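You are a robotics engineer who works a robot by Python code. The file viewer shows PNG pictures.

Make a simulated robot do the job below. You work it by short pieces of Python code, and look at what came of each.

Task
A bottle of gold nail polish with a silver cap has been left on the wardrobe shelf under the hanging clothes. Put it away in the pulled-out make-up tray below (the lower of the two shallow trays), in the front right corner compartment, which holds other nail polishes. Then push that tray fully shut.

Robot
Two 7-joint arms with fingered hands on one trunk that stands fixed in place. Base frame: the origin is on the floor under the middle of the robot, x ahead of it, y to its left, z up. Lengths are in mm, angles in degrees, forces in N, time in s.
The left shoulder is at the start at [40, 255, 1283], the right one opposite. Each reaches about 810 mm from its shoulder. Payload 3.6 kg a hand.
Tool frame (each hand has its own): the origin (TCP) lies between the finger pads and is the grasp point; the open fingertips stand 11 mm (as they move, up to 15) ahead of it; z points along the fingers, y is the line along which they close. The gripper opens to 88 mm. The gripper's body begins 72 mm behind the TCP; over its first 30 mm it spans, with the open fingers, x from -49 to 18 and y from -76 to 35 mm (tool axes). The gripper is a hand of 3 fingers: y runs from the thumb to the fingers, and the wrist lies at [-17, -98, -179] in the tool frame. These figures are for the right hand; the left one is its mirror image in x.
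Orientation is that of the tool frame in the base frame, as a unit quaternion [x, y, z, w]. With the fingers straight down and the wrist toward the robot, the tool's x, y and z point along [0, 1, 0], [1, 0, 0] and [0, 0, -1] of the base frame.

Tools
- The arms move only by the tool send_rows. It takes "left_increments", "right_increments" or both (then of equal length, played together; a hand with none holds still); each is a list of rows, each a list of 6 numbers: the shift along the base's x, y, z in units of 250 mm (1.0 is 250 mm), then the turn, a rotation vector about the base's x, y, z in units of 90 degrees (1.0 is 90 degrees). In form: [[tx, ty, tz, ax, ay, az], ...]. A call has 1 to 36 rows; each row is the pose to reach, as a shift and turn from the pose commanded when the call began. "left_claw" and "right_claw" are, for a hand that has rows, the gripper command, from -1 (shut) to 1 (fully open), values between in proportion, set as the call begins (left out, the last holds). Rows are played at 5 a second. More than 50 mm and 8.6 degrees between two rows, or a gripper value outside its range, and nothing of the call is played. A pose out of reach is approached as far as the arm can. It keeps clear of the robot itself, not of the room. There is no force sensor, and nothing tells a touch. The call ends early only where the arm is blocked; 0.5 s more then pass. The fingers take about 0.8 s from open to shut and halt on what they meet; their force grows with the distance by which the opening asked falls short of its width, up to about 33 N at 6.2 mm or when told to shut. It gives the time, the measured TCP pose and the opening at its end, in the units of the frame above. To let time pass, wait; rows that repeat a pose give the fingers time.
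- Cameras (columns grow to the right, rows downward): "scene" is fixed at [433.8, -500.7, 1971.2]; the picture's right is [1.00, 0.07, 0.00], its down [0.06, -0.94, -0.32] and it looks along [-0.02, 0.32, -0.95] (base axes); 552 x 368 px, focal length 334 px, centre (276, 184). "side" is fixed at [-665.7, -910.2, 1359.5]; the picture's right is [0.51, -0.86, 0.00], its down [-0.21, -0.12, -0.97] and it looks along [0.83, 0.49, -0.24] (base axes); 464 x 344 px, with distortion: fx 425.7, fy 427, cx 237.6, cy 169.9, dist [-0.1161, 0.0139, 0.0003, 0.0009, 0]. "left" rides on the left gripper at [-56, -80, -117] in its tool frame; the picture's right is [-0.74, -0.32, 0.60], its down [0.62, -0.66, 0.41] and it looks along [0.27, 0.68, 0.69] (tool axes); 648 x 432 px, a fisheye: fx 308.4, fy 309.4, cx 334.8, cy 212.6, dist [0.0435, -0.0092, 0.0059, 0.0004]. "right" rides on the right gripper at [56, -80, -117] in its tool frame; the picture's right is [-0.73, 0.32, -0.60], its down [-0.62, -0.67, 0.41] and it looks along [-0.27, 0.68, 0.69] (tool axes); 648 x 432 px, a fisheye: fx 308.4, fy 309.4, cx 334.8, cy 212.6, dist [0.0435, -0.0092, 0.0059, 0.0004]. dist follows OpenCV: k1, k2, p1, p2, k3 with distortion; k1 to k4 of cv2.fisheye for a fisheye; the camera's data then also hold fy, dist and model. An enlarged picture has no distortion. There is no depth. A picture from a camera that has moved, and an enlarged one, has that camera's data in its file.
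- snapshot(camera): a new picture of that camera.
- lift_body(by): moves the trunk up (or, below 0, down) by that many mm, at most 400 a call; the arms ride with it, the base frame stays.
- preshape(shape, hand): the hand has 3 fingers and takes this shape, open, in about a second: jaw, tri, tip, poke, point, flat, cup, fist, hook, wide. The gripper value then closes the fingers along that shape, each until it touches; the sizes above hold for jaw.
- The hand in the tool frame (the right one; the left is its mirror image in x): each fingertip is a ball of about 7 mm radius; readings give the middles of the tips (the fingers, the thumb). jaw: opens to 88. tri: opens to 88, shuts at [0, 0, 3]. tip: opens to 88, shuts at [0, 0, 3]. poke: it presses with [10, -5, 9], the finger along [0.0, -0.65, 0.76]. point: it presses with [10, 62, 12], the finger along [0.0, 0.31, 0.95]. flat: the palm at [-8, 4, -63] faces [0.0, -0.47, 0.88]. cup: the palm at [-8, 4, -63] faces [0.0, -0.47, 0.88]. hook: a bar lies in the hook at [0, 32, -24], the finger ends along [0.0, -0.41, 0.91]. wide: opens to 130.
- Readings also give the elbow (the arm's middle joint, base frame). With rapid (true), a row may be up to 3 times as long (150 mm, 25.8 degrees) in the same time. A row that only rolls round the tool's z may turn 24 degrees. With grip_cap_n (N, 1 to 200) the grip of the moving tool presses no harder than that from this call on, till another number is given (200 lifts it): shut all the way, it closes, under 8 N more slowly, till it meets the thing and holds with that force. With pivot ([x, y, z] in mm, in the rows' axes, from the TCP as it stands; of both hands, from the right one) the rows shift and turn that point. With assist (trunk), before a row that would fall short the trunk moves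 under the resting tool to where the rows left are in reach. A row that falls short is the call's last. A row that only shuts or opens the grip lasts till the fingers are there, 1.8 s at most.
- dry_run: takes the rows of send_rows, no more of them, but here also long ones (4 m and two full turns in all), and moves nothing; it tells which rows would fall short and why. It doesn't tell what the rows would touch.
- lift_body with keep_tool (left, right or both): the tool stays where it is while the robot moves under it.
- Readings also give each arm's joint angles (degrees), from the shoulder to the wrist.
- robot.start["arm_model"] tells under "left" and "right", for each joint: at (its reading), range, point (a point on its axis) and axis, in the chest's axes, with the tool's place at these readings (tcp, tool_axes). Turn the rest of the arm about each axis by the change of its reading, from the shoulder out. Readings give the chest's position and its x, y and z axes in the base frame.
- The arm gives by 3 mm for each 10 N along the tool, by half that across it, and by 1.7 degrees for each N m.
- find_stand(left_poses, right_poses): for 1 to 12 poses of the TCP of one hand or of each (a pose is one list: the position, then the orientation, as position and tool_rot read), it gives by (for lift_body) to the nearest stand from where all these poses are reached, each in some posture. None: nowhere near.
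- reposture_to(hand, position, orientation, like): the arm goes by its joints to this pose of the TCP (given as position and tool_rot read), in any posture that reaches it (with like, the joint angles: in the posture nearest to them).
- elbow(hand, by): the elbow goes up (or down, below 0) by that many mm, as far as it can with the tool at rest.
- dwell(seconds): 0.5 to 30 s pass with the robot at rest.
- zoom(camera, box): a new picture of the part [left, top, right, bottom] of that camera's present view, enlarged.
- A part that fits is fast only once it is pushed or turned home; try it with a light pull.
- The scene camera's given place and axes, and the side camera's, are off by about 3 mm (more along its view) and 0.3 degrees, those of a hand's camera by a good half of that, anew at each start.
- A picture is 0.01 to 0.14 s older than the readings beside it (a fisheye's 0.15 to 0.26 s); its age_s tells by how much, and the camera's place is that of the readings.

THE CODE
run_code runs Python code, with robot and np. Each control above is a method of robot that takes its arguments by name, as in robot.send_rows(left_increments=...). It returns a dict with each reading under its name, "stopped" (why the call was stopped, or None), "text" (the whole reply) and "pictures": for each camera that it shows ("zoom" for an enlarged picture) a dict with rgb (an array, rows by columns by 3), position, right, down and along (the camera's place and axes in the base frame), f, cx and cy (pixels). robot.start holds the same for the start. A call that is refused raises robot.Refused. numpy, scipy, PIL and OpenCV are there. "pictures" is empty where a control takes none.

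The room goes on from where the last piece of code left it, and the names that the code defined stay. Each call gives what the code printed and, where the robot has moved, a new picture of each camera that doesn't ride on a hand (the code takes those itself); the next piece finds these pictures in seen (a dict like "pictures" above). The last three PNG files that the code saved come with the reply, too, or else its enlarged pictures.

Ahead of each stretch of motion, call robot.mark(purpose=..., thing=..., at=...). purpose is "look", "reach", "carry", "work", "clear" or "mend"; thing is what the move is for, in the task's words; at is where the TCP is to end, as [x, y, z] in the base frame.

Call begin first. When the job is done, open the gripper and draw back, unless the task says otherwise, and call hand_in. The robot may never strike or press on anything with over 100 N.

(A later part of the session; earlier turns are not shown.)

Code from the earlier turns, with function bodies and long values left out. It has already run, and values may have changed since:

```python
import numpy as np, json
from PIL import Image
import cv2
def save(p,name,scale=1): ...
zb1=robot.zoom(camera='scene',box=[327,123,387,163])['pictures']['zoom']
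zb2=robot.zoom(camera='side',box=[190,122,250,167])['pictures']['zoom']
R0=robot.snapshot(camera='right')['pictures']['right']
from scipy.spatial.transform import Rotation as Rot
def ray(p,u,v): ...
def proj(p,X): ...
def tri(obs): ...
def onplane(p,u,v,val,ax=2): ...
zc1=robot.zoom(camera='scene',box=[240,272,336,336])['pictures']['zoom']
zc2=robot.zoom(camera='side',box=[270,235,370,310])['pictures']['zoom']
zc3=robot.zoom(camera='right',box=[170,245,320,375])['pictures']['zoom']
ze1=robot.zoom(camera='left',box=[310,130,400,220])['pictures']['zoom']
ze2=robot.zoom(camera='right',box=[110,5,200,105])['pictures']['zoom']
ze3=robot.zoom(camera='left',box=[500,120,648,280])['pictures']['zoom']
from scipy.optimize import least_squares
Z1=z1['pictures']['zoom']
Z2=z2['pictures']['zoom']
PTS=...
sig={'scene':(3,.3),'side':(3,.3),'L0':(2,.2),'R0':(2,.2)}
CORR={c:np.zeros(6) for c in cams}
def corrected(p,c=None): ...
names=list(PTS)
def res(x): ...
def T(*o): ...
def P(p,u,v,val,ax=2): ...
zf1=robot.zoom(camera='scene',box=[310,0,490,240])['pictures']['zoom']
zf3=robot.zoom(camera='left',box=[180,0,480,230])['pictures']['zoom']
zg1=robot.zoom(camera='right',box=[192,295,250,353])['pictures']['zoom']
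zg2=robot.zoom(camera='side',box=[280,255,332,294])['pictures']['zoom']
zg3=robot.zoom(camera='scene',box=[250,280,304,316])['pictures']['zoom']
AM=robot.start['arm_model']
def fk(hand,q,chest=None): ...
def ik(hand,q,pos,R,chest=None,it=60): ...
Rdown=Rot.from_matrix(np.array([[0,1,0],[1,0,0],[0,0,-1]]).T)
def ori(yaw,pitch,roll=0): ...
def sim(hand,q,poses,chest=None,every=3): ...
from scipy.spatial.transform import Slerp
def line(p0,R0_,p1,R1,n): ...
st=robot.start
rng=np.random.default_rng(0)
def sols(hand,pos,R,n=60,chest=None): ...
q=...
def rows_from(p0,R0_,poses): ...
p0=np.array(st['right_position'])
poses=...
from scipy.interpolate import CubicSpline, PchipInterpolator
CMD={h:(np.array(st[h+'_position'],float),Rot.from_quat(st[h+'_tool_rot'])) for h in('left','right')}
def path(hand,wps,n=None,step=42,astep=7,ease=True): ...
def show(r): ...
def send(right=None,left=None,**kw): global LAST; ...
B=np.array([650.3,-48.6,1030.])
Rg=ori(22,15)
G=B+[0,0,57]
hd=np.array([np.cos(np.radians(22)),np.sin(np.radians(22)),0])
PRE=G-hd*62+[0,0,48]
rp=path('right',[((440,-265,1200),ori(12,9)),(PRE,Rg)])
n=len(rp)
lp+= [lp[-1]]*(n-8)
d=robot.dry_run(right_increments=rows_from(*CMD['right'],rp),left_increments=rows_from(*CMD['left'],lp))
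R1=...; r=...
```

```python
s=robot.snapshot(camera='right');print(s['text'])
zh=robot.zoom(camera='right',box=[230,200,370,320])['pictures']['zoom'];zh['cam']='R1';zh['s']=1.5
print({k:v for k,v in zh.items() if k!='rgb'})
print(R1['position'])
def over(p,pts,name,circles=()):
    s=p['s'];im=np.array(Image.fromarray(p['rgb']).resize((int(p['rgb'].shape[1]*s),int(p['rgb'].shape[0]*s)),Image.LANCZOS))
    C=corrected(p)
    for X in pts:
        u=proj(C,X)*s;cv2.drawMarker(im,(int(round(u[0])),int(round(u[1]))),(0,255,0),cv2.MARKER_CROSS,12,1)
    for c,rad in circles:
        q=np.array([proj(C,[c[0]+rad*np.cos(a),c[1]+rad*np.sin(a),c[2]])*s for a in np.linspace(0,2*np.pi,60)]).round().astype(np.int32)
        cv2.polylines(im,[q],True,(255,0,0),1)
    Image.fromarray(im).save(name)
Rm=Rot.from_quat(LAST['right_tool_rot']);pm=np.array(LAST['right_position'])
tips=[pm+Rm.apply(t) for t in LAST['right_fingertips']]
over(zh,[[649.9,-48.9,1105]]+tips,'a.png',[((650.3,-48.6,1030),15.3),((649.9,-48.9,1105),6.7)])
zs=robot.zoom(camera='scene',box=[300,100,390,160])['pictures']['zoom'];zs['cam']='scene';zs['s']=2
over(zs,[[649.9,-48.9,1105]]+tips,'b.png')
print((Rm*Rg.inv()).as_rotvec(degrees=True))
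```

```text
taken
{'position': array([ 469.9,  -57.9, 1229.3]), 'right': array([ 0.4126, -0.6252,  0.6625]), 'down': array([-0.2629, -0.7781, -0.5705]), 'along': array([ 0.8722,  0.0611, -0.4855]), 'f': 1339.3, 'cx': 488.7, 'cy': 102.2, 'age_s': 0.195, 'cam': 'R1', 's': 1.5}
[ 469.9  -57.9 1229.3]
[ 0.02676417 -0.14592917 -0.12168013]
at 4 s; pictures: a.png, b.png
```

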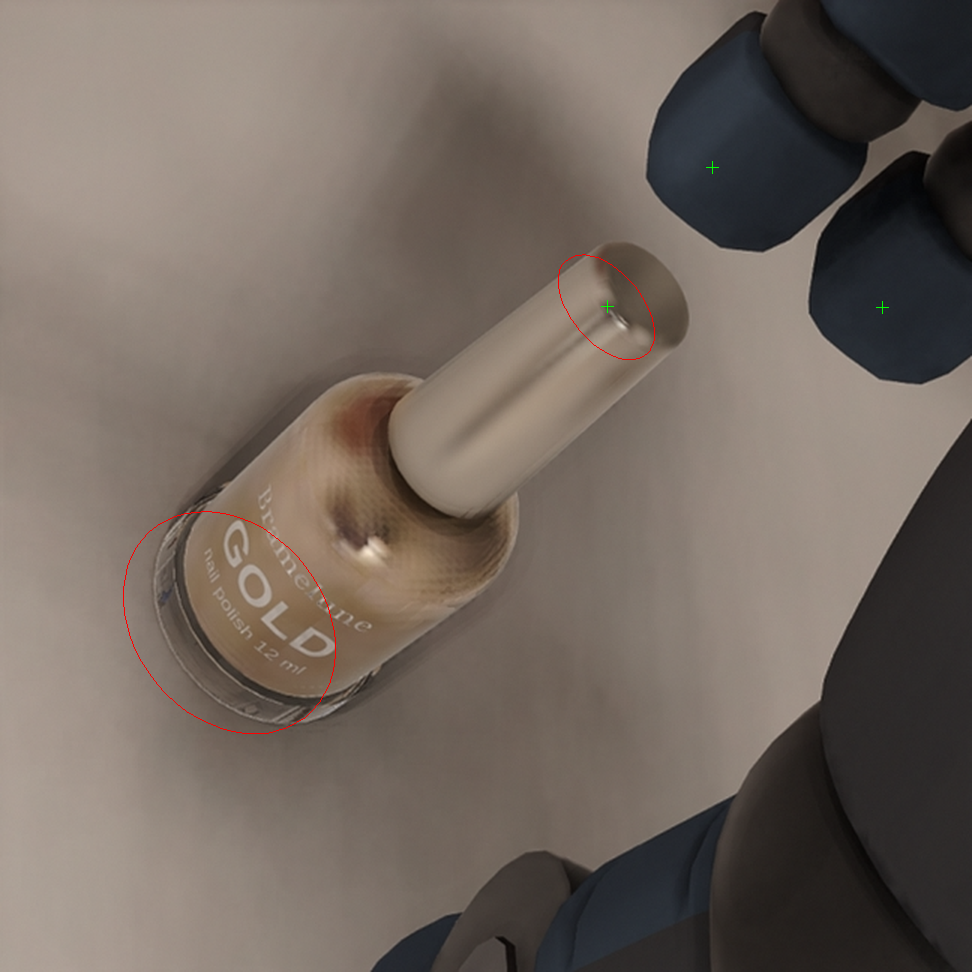

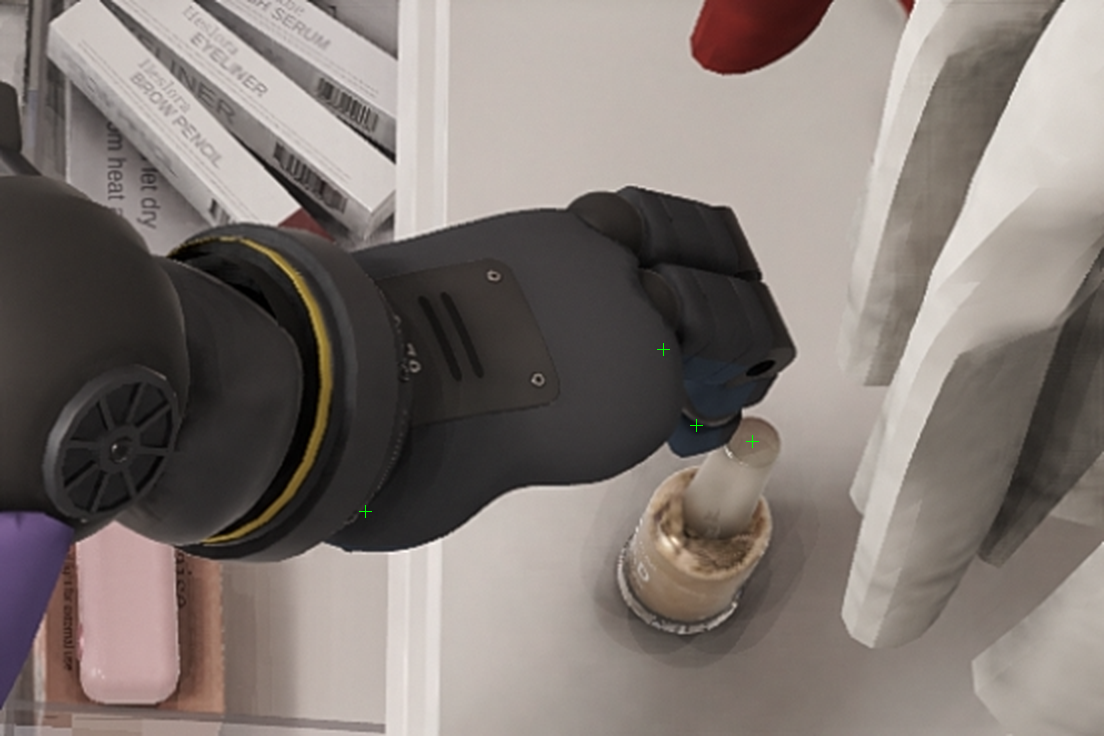

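```python
def Zm(cam,box,name,s,tag=None):
    z=robot.zoom(camera=cam,box=box)['pictures']['zoom'];z['cam']=tag or cam;z['s']=s;save(z,name,s);return z
zi1=Zm('right',[0,160,130,380],'a.png',1.5,'R1')
zi2=Zm('scene',[260,85,341,139],'b.png',2)
zi3=Zm('right',[190,330,380,432],'c.png',1.5,'R1')
```

```text
at 4 s; pictures: a.png, b.png, c.png
```

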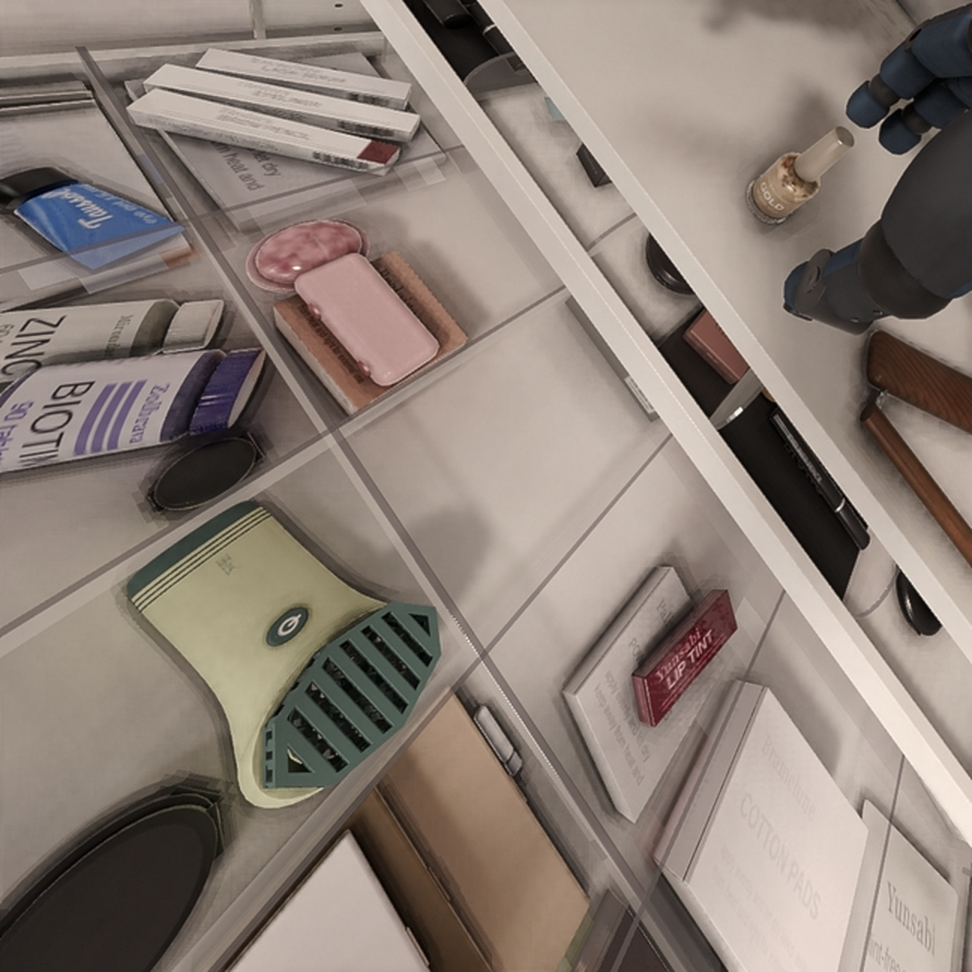

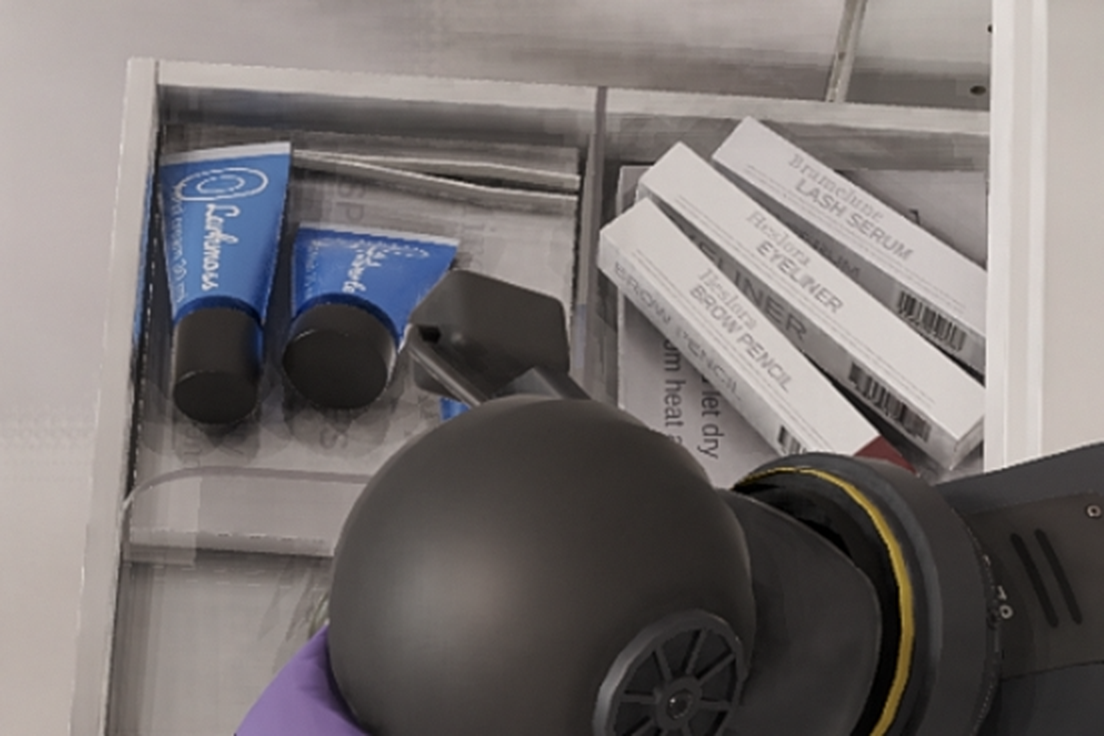

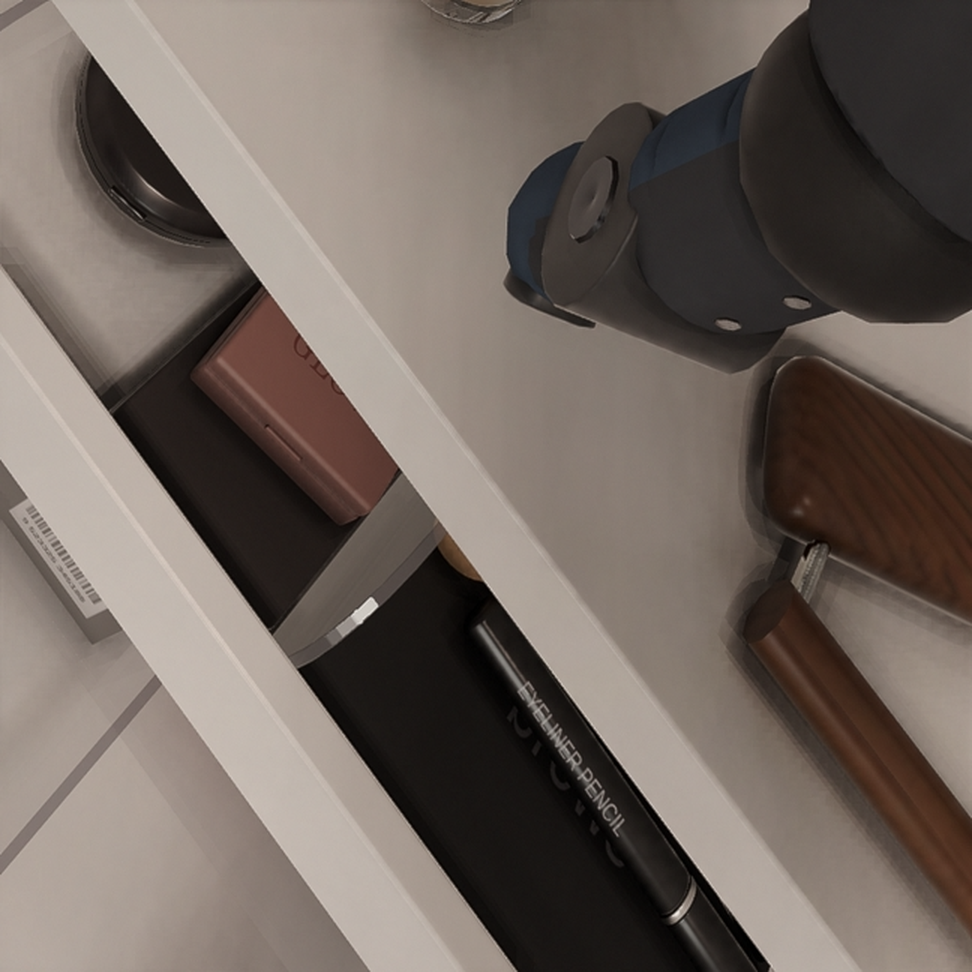

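```python
PTS['top'].append((zh,643,293));PTS['D'].append((zh,316,643));PTS['cfr'].append((zi1,868,826));PTS['wfl'].append((zi1,866,800))
PTS['cfl']=[(zi1,769,688),(ze3,323,551),(Z2,310,21)]
PTS['cross2']=[(zi1,481,652),(ze3,67,1005),(zf1,328,603)]
PTS['eyel']=[(zi2,680,141),(zi1,168,63)]
PTS['lash']=[(zi2,749,116),(zi1,209,48)]
PTS['divL']=[(zi2,601,88),(zi1,82,48)]
PTS['hbl']=[(zi3,765,612),(ze2,795,882),(zf3,790,632),(Z1,345,342)]
def BA(cams,sig):
    global names
    names=list(PTS);nc=6*len(cams)
    X0=np.array([tri([(p,u/p['s'],v/p['s']) for p,u,v in PTS[n]])[0] for n in names])
    def res(x):
        C={c:x[6*i:6*i+6] for i,c in enumerate(cams)};X=x[nc:].reshape(-1,3);r=[]
        for c in cams: r+=list(C[c][:3]/sig[c][0])+list(C[c][3:]/sig[c][1])
        for n,Pp in zip(names,X):
            for p,u,v in PTS[n]:
                q=corrected(p,C[p['cam']]);o,d=ray(q,u/p['s'],v/p['s'])
                r+=list(np.cross(d,Pp-o)/0.6)
        return np.array(r)
    sol=least_squares(res,np.r_[np.zeros(nc),X0.ravel()],loss='soft_l1')
    for i,c in enumerate(cams): CORR[c]=sol.x[6*i:6*i+6];print(c,CORR[c].round(2))
    for n in names: print(n,T(*PTS[n]))
sig['R1']=(2,.2);cams=['scene','side','L0','R0','R1']
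BA(cams,sig)
print('tool-frame corr R0',Rot.from_quat(st['right_tool_rot']).inv().apply(CORR['R0'].reshape(2,3)).round(2))
print('tool-frame corr R1',Rm.inv().apply(CORR['R1'].reshape(2,3)).round(2))
print('cam from reading',pm+Rm.apply([56,-80,-117]),zh['position'])
print('cam0 from reading',np.array(st['right_position'])+Rot.from_quat(st['right_tool_rot']).apply([56,-80,-117]),R0['position'])
print('fk',fk('right',LAST['right_joint angles'],LAST)[0])
```

```text
scene [ 0.21 -3.24 -2.58 -0.12 -0.21  0.16]
side [-0.46  0.98 -0.04  0.13 -0.16 -0.  ]
L0 [ 0.78 -0.42  3.71 -0.03 -0.15  0.24]
R0 [-0.36  0.44  0.16 -0.11  0.06 -0.05]
R1 [-0.27  0.56 -1.2  -0.03  0.23 -0.05]
top (array([ 649.7,  -49.6, 1107.2]), [0.2, 0.2, 0.5, 0.2, 0.5])
D (array([ 637.3,  -56.9, 1049.6]), [0.2, 0.4, 0.9, 0.4, 0.4])
wfr (array([ 617.3, -585.4,  753.5]), [0.3, 0.2, 1.0, 0.6])
wfl (array([ 605. , -473. ,  752.8]), [0.5, 0.6, 0.4, 0.5, 0.8])
cross (array([ 496.7, -460.2,  798. ]), [1.1, 1.3, 0.7, 0.7])
cnr (array([ 509.8, -445.3,  795.5]), [2.0, 0.7, 1.0, 1.2])
cfr (array([ 586. , -445.3,  793.5]), [0.6, 0.2, 0.4, 1.2, 0.3])
eye (array([ 453.3, -433. ,  788. ]), [0.5, 0.2, 0.4, 0.2])
hbr (array([ 610.2, -573. , 1039.6]), [0.2, 0.2, 0.2])
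FR (array([ 353.4, -617.9,  768.5]), [0.3, 0.4, 0.4])
FRb (array([ 352.8, -618.1,  735.6]), [0.5, 0.5])
stn (array([ 371.5, -513.4,  762.8]), [0.1, 0.1, 0.1])
blackcap (array([ 380.7, -552.4,  774.3]), [0.4, 0.2, 0.2])
divR (array([ 497. , -598.9,  797. ]), [0.4, 0.5, 0.2])
cfl (array([ 583.7, -326.3,  798.3]), [0.8, 0.2, 0.9])
cross2 (array([ 497.3, -149.3,  796. ]), [1.0, 1.0, 0.0])
eyel (array([522.7, 297.6, 775.5]), [0.2, 0.2])
lash (array([543.2, 311.3, 771.2]), [0.5, 0.5])
divL (array([497.4, 309.2, 783.6]), [0.1, 0.1])
hbl (array([ 609.8, -167.8, 1040.6]), [1.4, 0.5, 2.0, 0.1])
tool-frame corr R0 [[ 0.44 -0.36 -0.16]
 [ 0.06 -0.11  0.05]]
tool-frame corr R1 [[ 0.63 -0.35  1.15]
 [ 0.22  0.04  0.06]]
cam from reading [ 469.58815186  -58.05533963 1229.30559223] [ 469.9  -57.9 1229.3]
cam0 from reading [ 230.38655158 -377.87851973 1457.49196815] [ 229.2 -376.4 1458.6]
fk [ 587.56390636  -69.65973901 1137.66837823]
at 4 s; pictures: none, as the robot has not moved
```

```python
CMD['right']=(np.array([590.8,-69.8,1137.2]),Rg)
G=np.array([649.8,-49.9,1089.])
rp=path('right',[(G-hd*22+[0,0,31],Rg),(G,Rg)],step=18)
print(len(rp),[p.round(0) for p,_ in rp])
robot.mark(purpose='reach',thing='gold nail polish bottle',at=[float(v) for v in G])
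r=send(rp);show(r)
def tipsw(r):
    Rm=Rot.from_quat(r['right_tool_rot']);pm=np.array(r['right_position']);return [pm+Rm.apply(t) for t in r['right_fingertips']]
zj=Zm('right',[220,210,400,400],'a.png',1.5,'R2')
over(zj,[[649.7,-49.6,1107.2]]+tipsw(r),'a.png',[((650.1,-49.3,1032),15.3),((649.7,-49.6,1107.2),6.7)])
zk=Zm('scene',[320,110,392,158],'b.png',2)
over(zk,tipsw(r),'b.png')
```

```text
7 [array([ 596.,  -68., 1136.]), array([ 609.,  -65., 1132.]), array([ 622.,  -61., 1125.]), array([ 633.,  -57., 1117.]), array([ 642.,  -54., 1106.]), array([ 648.,  -51., 1094.]), array([ 650.,  -50., 1089.])]
stopped None
time_s 6.0
right_position [651.8, -49.7, 1087.9]
right_tool_rot [0.555, 0.821, 0.108, 0.073]
right_gripper_width 60.6
right_fingertips [[9.9, 36.9, 4.3], [-10.3, 36.7, 3.7], [0.2, -37.9, 2.9]]
right_joint angles [64.8, 13.8, -51.8, 78.2, 31.4, -63.5, 27.6]
right_elbow [321.6, -308.2, 1152.7]
left_position [382.5, 1.0, 1371.2]
left_elbow [294.2, 313.1, 1452.9]
chest position [23.4, -1.0, 1281.8]
at 6 s; pictures: scene, side, a.png, b.png
```

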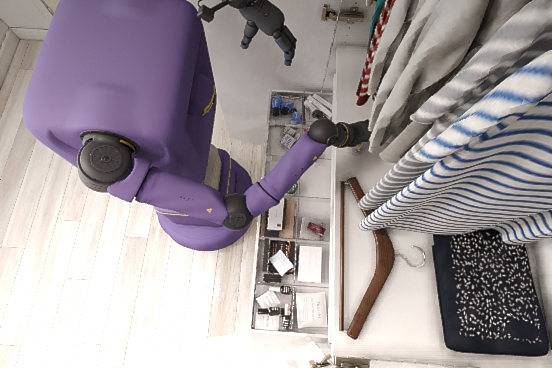

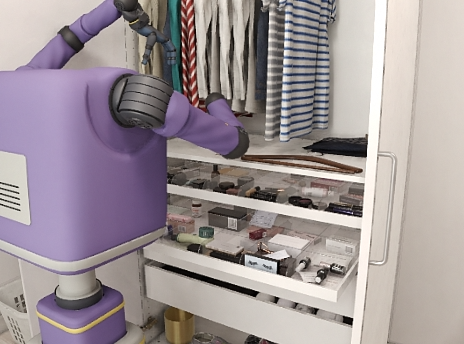

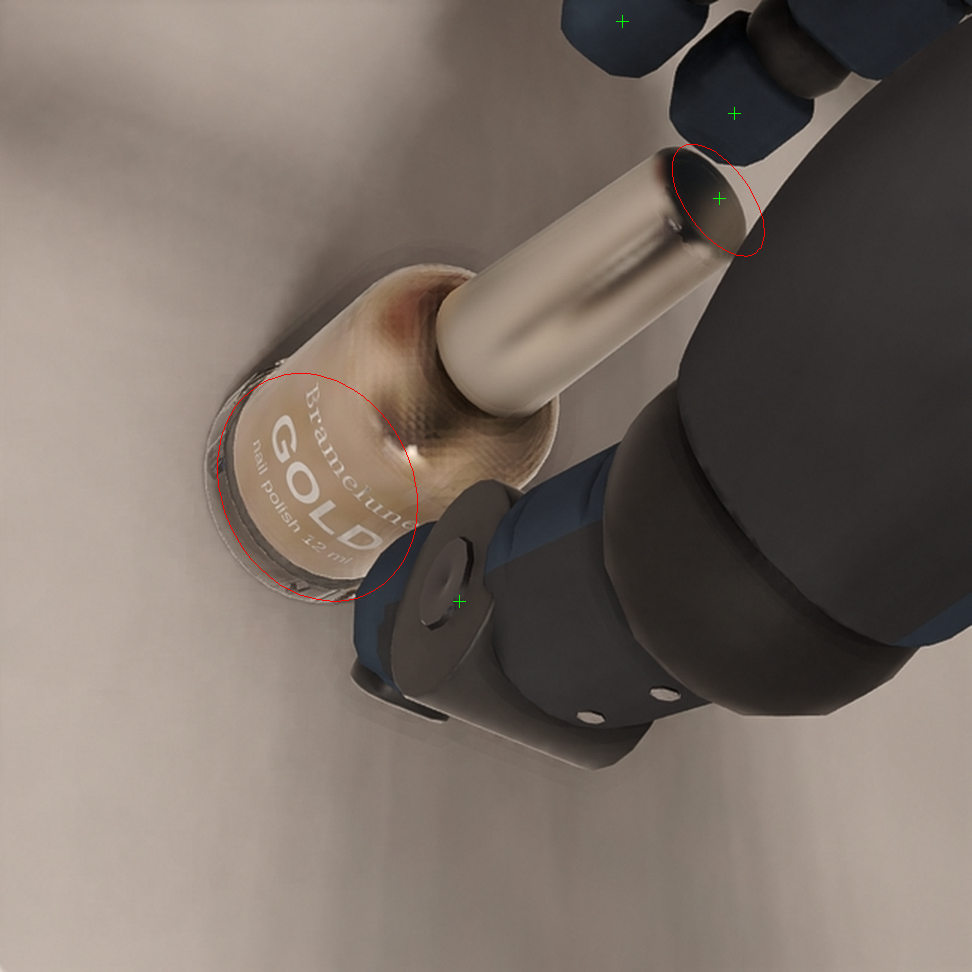

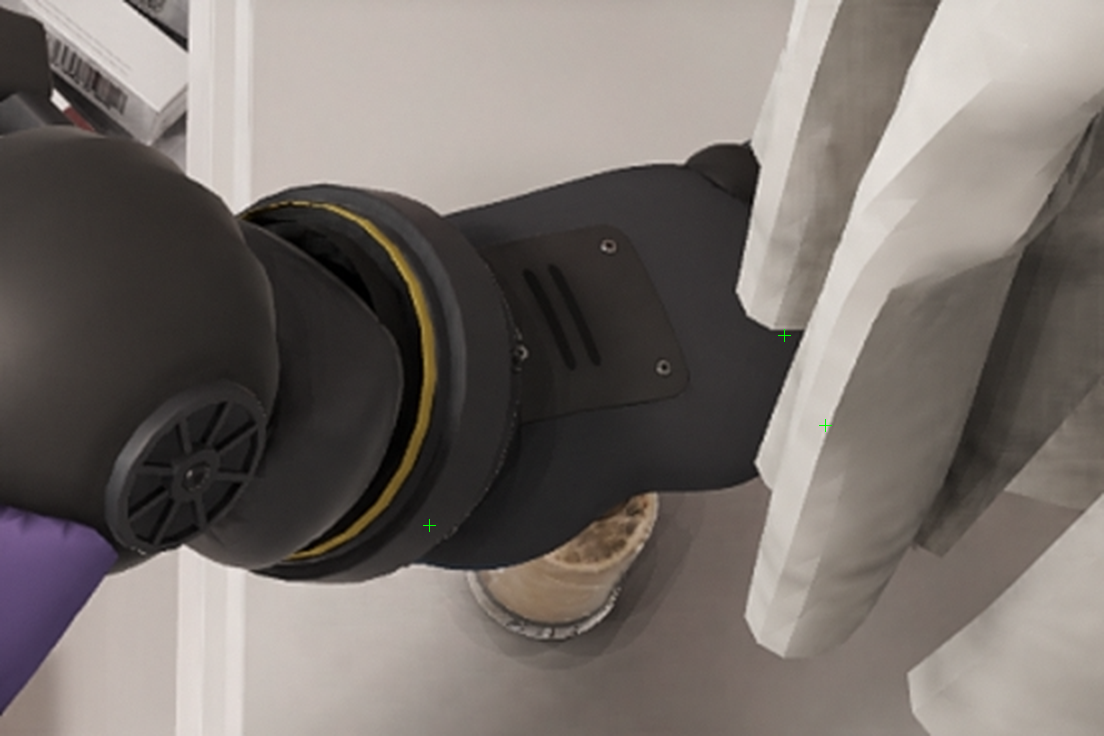

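```python
r=send([CMD['right']],right_claw=-1,grip_cap_n=15);show(r)
zl=Zm('right',[220,210,400,400],'a.png',1.5,'R3')
over(zl,[[649.7,-49.6,1107.2]]+tipsw(r),'a.png',[((650.1,-49.3,1032),15.3),((649.7,-49.6,1107.2),6.7)])
zk=Zm('scene',[320,110,392,158],'b.png',2)
```

```text
stopped None
time_s 8.8
right_position [649.2, -49.8, 1087.5]
right_tool_rot [0.555, 0.821, 0.108, 0.073]
right_gripper_width 5.8
right_fingertips [[9.6, 8.3, 3.7], [-9.8, 7.9, 2.7], [1.0, -14.3, 2.5]]
right_joint angles [64.7, 13.9, -51.8, 78.3, 31.5, -63.6, 27.6]
right_elbow [319.3, -311.0, 1153.2]
left_position [382.5, 1.0, 1371.2]
left_elbow [294.2, 313.1, 1452.9]
chest position [23.3, -1.0, 1281.8]
at 9 s; pictures: scene, side, a.png, b.png
```

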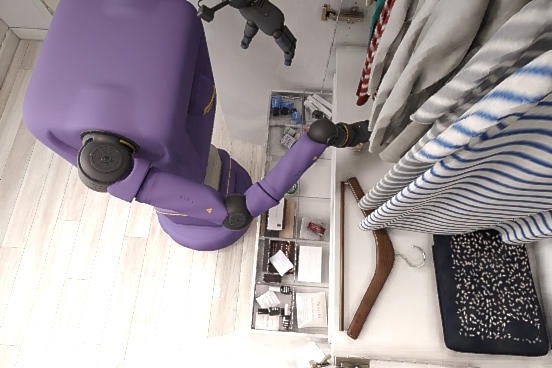

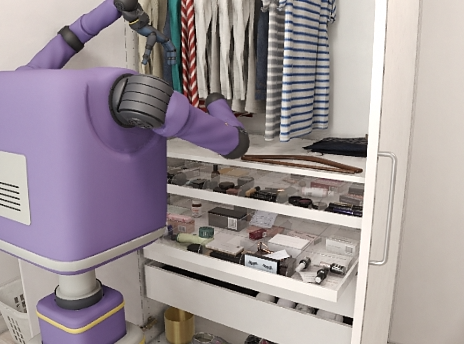

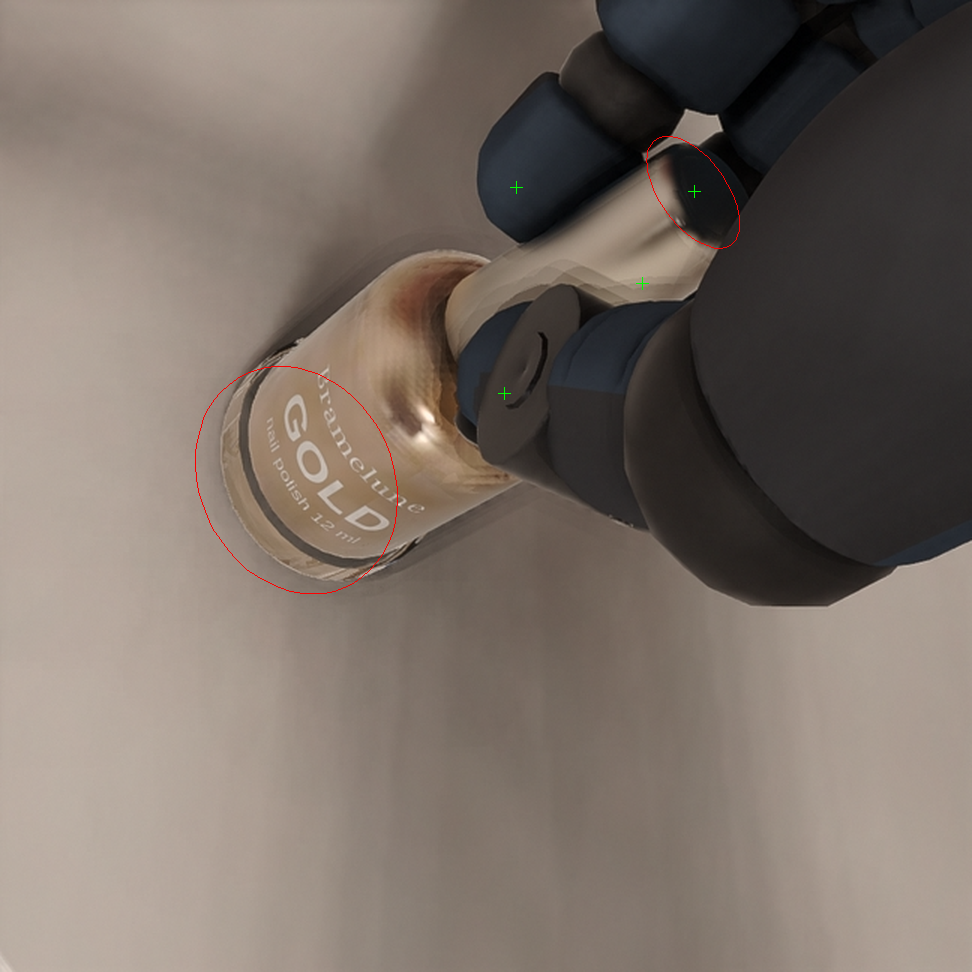

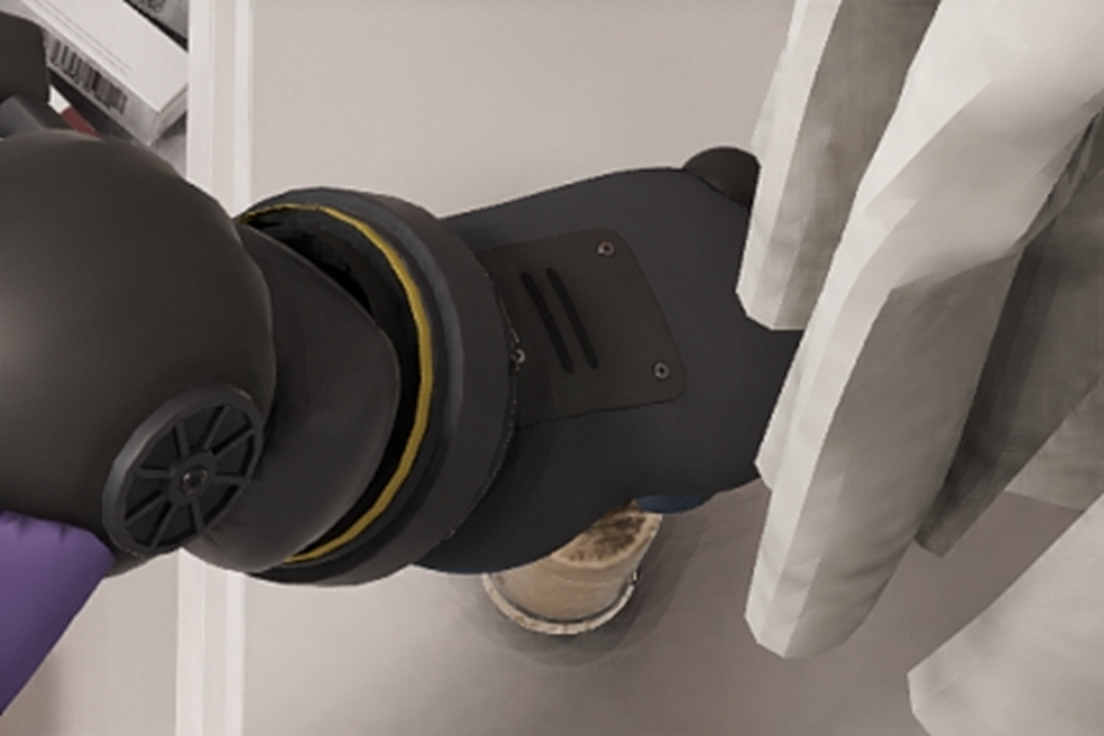

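```python
Rp=ori(0,15)
ABOVE=np.array([381,-481.5,995.])
rp=path('right',[(G+[-6,-2,15],Rg),((545,-105,1112),ori(21,15)),((440,-300,1065),ori(10,15)),(ABOVE,Rp)],step=42)
print(len(rp),[tuple(p.round(0).astype(int).tolist()) for p,_ in rp])
# emulate later poses at the lower stand by shifting them up 130
up=np.array([0,0,130.])
later=[(np.array([381,-481.5,811])+up,Rp),(np.array([330,-470,850])+up,ori(0,25)),(np.array([310,-380,790])+up,ori(0,50)),(np.array([325,-320,752])+up,ori(0,58)),(np.array([595,-320,752])+up,ori(0,58))]
d=robot.dry_run(right_increments=rows_from(*CMD['right'],rp+later));print(d['text'])
if 'every row is in reach' in d['text']:
    robot.mark(purpose='carry',thing='gold nail polish bottle',at=[381,-481.5,865])
    r=send(rp);show(r)
    if not r['stopped'] and r['right_gripper_width']>3:
        r=robot.lift_body(by=-130);LAST=r;print(r['text'])
    zm=Zm('right',[220,210,400,400],'a.png',1.5,'R4')
    zn=Zm('side',[270,205,370,305],'b.png',2)
    zo=Zm('scene',[225,265,315,325],'c.png',2)
```

```text
18 [(647, -51, 1100), (634, -56, 1106), (605, -68, 1110), (569, -88, 1112), (541, -109, 1112), (520, -134, 1109), (501, -164, 1103), (484, -196, 1095), (468, -230, 1086), (454, -264, 1076), (441, -297, 1066), (429, -329, 1056), (417, -361, 1045), (406, -393, 1033), (396, -425, 1020), (388, -454, 1007), (383, -474, 999), (381, -482, 995)]
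every row is in reach
right fingertips at the last pose, as now bent (base frame): [[601.0, -310.0, 886.0], [601.0, -330.0, 886.0], [589.0, -319.0, 868.0]]
stopped None
time_s 13.1
right_position [380.4, -482.0, 994.4]
right_tool_rot [0.702, 0.7, 0.092, 0.093]
right_gripper_width 5.1
right_fingertips [[10.6, 6.6, 2.2], [-9.6, 7.6, 3.1], [1.0, -14.3, 2.5]]
right_joint angles [25.6, 104.7, -63.6, 122.3, -10.9, -20.1, 106.7]
right_elbow [33.4, -562.1, 1339.2]
left_position [383.2, -2.0, 1369.7]
left_elbow [294.2, 314.1, 1453.1]
chest position [22.3, -1.9, 1283.8]
time_s: 15.2
left_position: [380.4, 0.6, 1242.5]
left_tool_rot: [0.793, 0.609, -0.001, 0.0]
left_gripper_width: 87.8
left_shape: jaw
left_fingertips: [[-9.6, 51.0, 2.7], [10.1, 51.2, 3.4], [-0.4, -50.7, 0.9]]
left_joint angles: [119.5, 10.2, -56.3, 106.2, 83.4, -114.2, 77.8]
left_elbow: [354.5, 286.6, 1279.0]
right_position: [380.4, -482.7, 864.9]
right_tool_rot: [0.702, 0.7, 0.091, 0.091]
right_gripper_width: 5.1
right_shape: jaw
right_fingertips: [[10.6, 6.6, 2.2], [-9.6, 7.6, 3.1], [0.1, -12.7, 2.4]]
right_joint angles: [49.9, 108.4, -83.3, 126.4, -11.2, -18.7, 102.7]
right_elbow: [27.2, -560.7, 1204.5]
trunk travel left (down, up): [-295.0, 462.0]
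chest position: [54.6, -0.9, 1152.7]
chest axes: [[0.9905, 0.0002, -0.1374], [0.0, 1.0, 0.0013], [0.1374, -0.0013, 0.9905]]
at 15 s; pictures: scene, side, a.png, b.png, c.png
```

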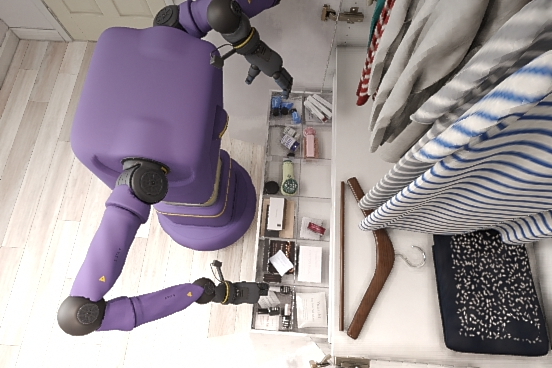

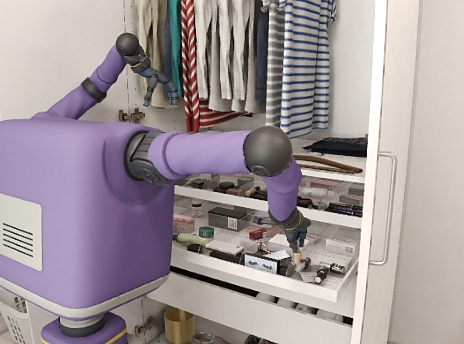

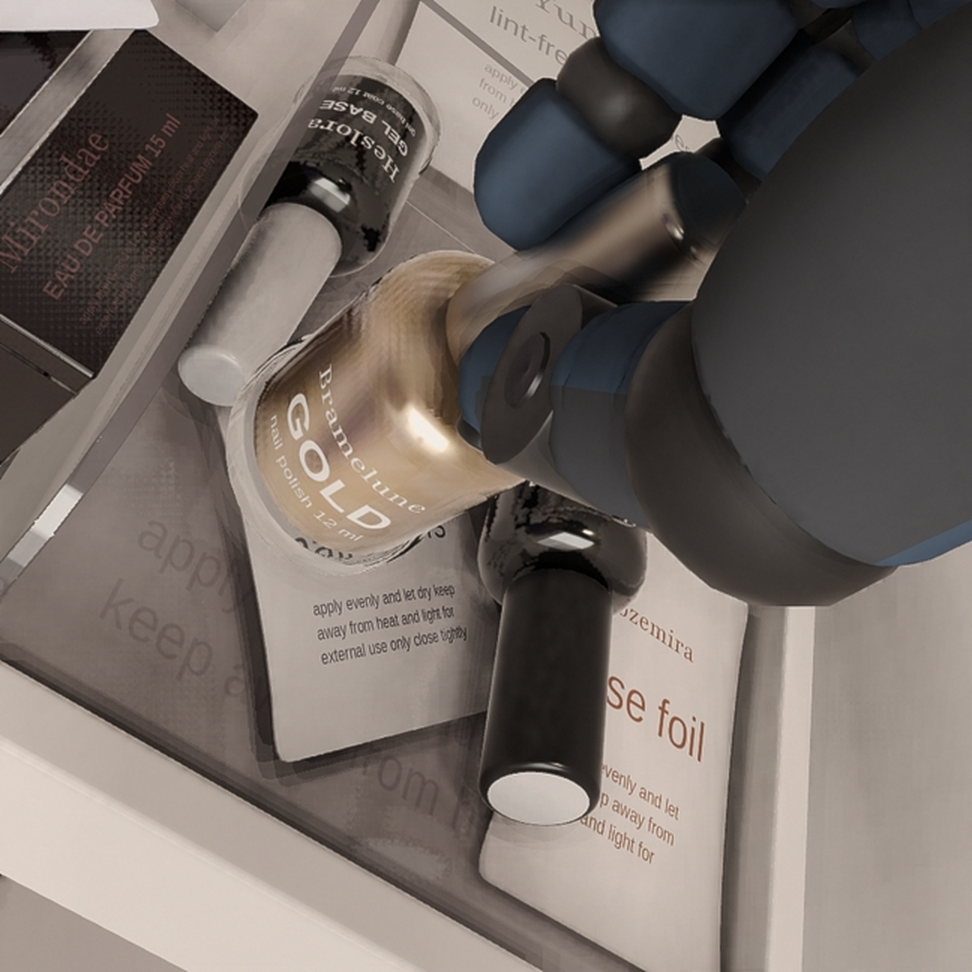

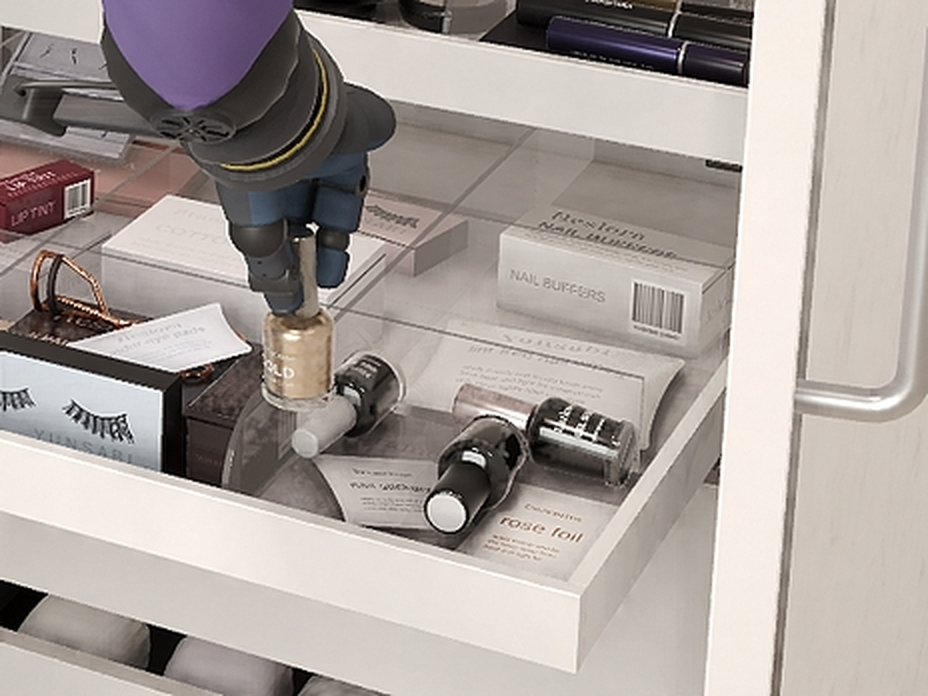

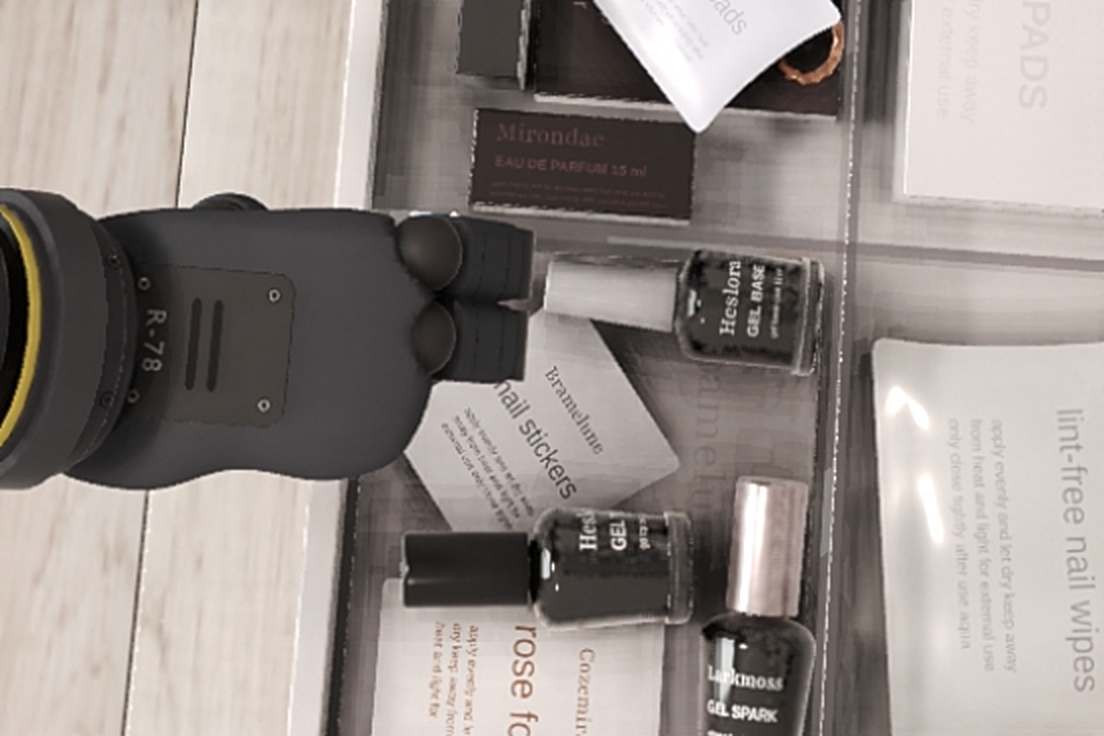

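```python
zp=Zm('side',[277,233,329,272],'a.png',2)
zq=Zm('right',[260,238,372,350],'b.png',1.5,'R4')
PTS['stn']+=[(zm,281,761)]
PTS['blackcap']+=[(zm,538,797)]
PTS['whitecap']=[(zg3,400,168),(zg1,346,308),(zg2,312,263),(zm,210,376)]
PTS['a']=[(zg3,285,203),(zg1,283,445),(zg2,303,408),(zm,155,537)]
PTS['k']=[(zg3,212,195),(zg1,232,515),(zm,116,608)]
PTS['perf']=[(zc1,474,127),(zc2,243,212),(zc3,465,443),(zm,258,108)]
sig['R4']=(2,.2);cams=['scene','side','L0','R0','R1','R4']
BA(cams,sig)
```

```text
scene [-0.09 -2.85 -2.84 -0.14 -0.2   0.17]
side [-0.41  1.23  0.16  0.13 -0.16 -0.  ]
L0 [ 0.57 -0.44  3.83 -0.03 -0.12  0.24]
R0 [-0.55  0.4   0.43 -0.11  0.09 -0.03]
R1 [-0.51  0.47 -1.08 -0.03  0.27 -0.05]
R4 [ 0.74 -0.01 -0.4   0.02 -0.01 -0.03]
top (array([ 649.1,  -49.7, 1107.5]), [0.2, 0.2, 0.5, 0.2, 0.5])
D (array([ 636.6,  -57. , 1049.9]), [0.2, 0.4, 0.9, 0.4, 0.4])
wfr (array([ 616.7, -585.2,  753.8]), [0.3, 0.1, 0.9, 0.6])
wfl (array([ 604.4, -472.9,  753.1]), [0.6, 0.6, 0.5, 0.5, 0.8])
cross (array([ 496.1, -460.1,  798.4]), [1.1, 1.3, 0.7, 0.7])
cnr (array([ 509.2, -445.2,  795.8]), [2.0, 0.6, 0.9, 1.2])
cfr (array([ 585.4, -445.2,  793.9]), [0.6, 0.2, 0.3, 1.2, 0.3])
eye (array([ 452.8, -432.9,  788.4]), [0.5, 0.2, 0.4, 0.2])
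hbr (array([ 609.7, -572.8, 1039.9]), [0.2, 0.2, 0.3])
FR (array([ 352.9, -617.7,  768.9]), [0.4, 0.5, 0.5])
FRb (array([ 352.2, -617.9,  736.1]), [0.5, 0.5])
stn (array([ 371. , -513.3,  763.2]), [0.3, 0.1, 0.2, 0.1])
blackcap (array([ 380.2, -552.3,  774.5]), [0.3, 0.2, 0.3, 0.2])
divR (array([ 496.4, -598.7,  797.4]), [0.3, 0.5, 0.1])
cfl (array([ 583.1, -326.2,  798.6]), [0.8, 0.2, 0.8])
cross2 (array([ 496.7, -149.3,  796.3]), [1.0, 1.0, 0.1])
eyel (array([522. , 296.8, 776.4]), [0.2, 0.2])
lash (array([542.5, 310.6, 772. ]), [0.5, 0.5])
divL (array([496.8, 308.4, 784.5]), [0.1, 0.1])
hbl (array([ 609.2, -167.8, 1040.9]), [1.4, 0.5, 2.0, 0.1])
whitecap (array([ 414. , -475.3,  770.5]), [0.4, 0.4, 0.3, 0.7])
a (array([ 394.7, -482.5,  754.6]), [0.6, 0.4, 0.4, 0.6])
k (array([ 381.7, -481.8,  755.7]), [0.3, 0.2, 0.5])
perf (array([ 452.2, -455.5,  787.7]), [0.8, 0.3, 0.3, 0.4])
at 15 s; pictures: a.png, b.png
```

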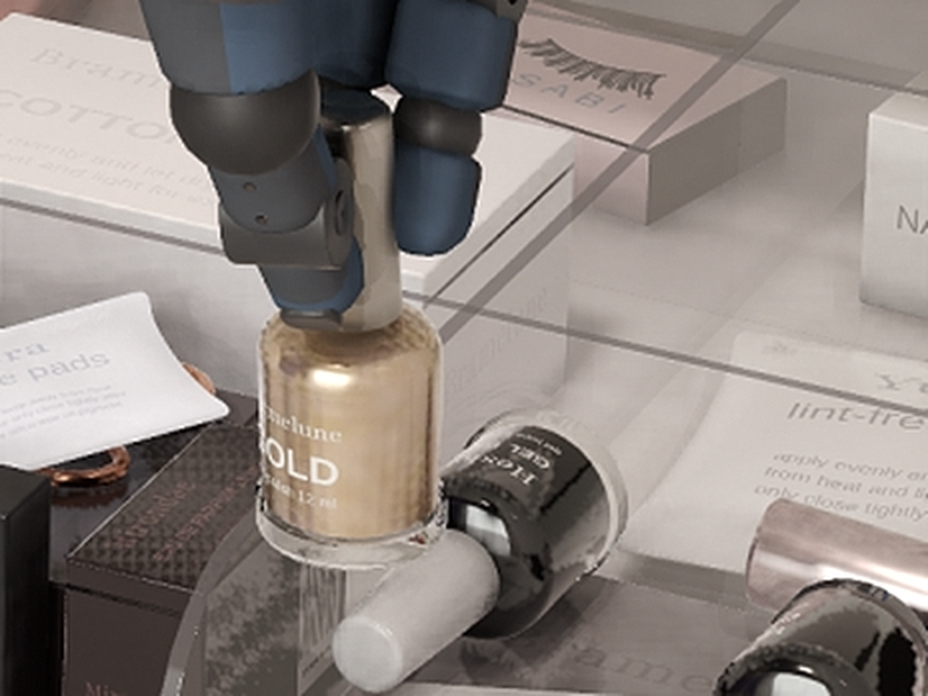

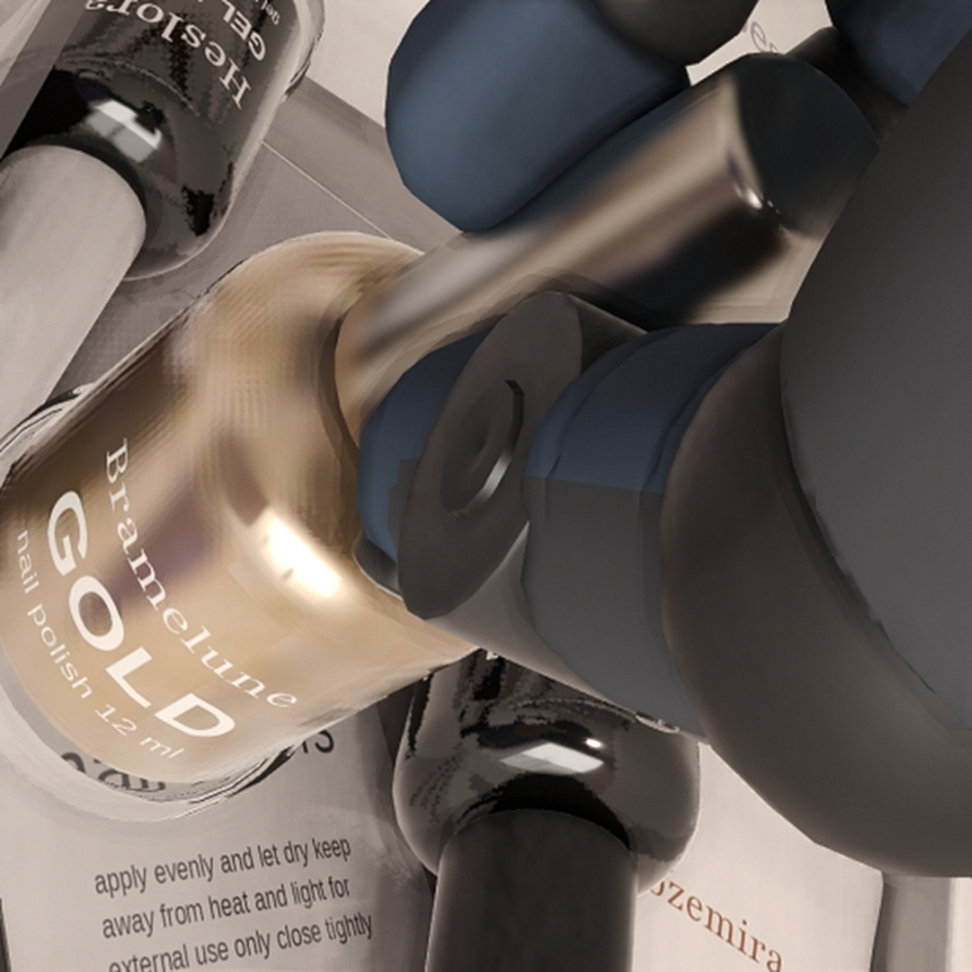

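```python
M={'G':[(zh,237,541),(ze1,549,676)],'O':[(zh,252,587),(ze1,580,655),(zb2,420,443)],'D':PTS['D'],'B':[(zh,265,494),(ze1,509,656)],'e':[(zh,362,625),(ze1,614,568),(zb2,463,418)],'n':[(zh,208,553),(ze1,562,696)],'l':[(zh,301,672),(ze1,658,613)],'top':PTS['top']}
M3={k:T(*v) for k,v in M.items()};print(M3)
base0=T((zb1,527,435),(zb2,458,503),(ze1,613,637),(ze2,527,543));print('base0',base0)
topc=M3['top'][0];b0=np.array([topc[0]+.4,topc[1]+.3,1032.3])
ML={k:v[0]-b0 for k,v in M3.items()}
OBS=[('G',zq,66,532),('O',zq,96,622),('D',zq,204,716),('B',zq,118,450),('e',zq,283,700),('n',zq,23,537),('l',zq,178,753),('top',zq,805,142),('O',zp,276,462),('D',zp,325,470),('e',zp,335,436),('top',zp,350,106)]
def fitb(OBS,x0):
    def f(x):
        Rb=Rot.from_rotvec(x[3:],degrees=True);r=[]
        for k,p,u,v in OBS:
            o,d=ray(corrected(p),u/p['s'],v/p['s']);r+=list(np.cross(d,x[:3]+Rb.apply(ML[k])-o))
        return r
    s=least_squares(f,x0);Rb=Rot.from_rotvec(s.x[3:],degrees=True)
    print('base',s.x[:3].round(1),'axis',Rb.apply([0,0,1]).round(3),'tilt',np.degrees(np.arccos(Rb.apply([0,0,1])[2])).round(1),'res',np.linalg.norm(np.reshape(s.fun,(-1,3)),axis=1).round(1))
    return s.x[:3],Rb
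bp,Rb=fitb(OBS,[381,-481,808,0,0,-22])
def overb(p,bp,Rb,name,extra=()):
    s=p['s'];im=np.array(Image.fromarray(p['rgb']).resize((int(p['rgb'].shape[1]*s),int(p['rgb'].shape[0]*s)),Image.LANCZOS));C=corrected(p)
    for c,Rr,h,rad,col in [(bp,Rb,0,15.3,(255,0,0)),(bp,Rb,75,6.7,(255,0,0)),(bp,Rb,39,8.2,(255,0,0))]+[(e,Rot.identity(),0,15.3,(0,255,0)) for e in extra]:
        q=np.array([proj(C,c+Rr.apply([rad*np.cos(a),rad*np.sin(a),h]))*s for a in np.linspace(0,2*np.pi,60)]).round().astype(np.int32)
        cv2.polylines(im,[q],True,col,1)
    Image.fromarray(im).save(name)
SP=np.array([381.5,-481.5,755])
overb(zm,bp,Rb,'a.png',[SP]);overb(zp,bp,Rb,'b.png',[SP])
```

```text
{'G': (array([ 631.4,  -42.8, 1054.9]), [0.5, 0.5]), 'O': (array([ 634.9,  -47.6, 1049.9]), [0.4, 0.8, 0.8]), 'D': (array([ 636.6,  -57. , 1049.9]), [0.2, 0.4, 0.9, 0.4, 0.4]), 'B': (array([ 633.7,  -40.7, 1060.5]), [0.5, 0.5]), 'e': (array([ 637.1,  -59. , 1056.9]), [0.2, 0.7, 0.5]), 'n': (array([ 632.8,  -41.5, 1048.7]), [0.4, 0.4]), 'l': (array([ 632.6,  -58.8, 1049.2]), [0.4, 0.4]), 'top': (array([ 649.1,  -49.7, 1107.5]), [0.2, 0.2, 0.5, 0.2, 0.5])}
base0 (array([ 650.4,  -48.7, 1032.8]), [0.5, 0.4, 0.4, 0.4])
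base [ 384.6 -485.6  809.1] axis [-0.061  0.033  0.998] tilt 4.0 res [0.4 1.2 0.4 0.5 0.3 0.6 1.4 0.4 1.8 0.3 0.1 0.4]
at 15 s; pictures: a.png, b.png
```

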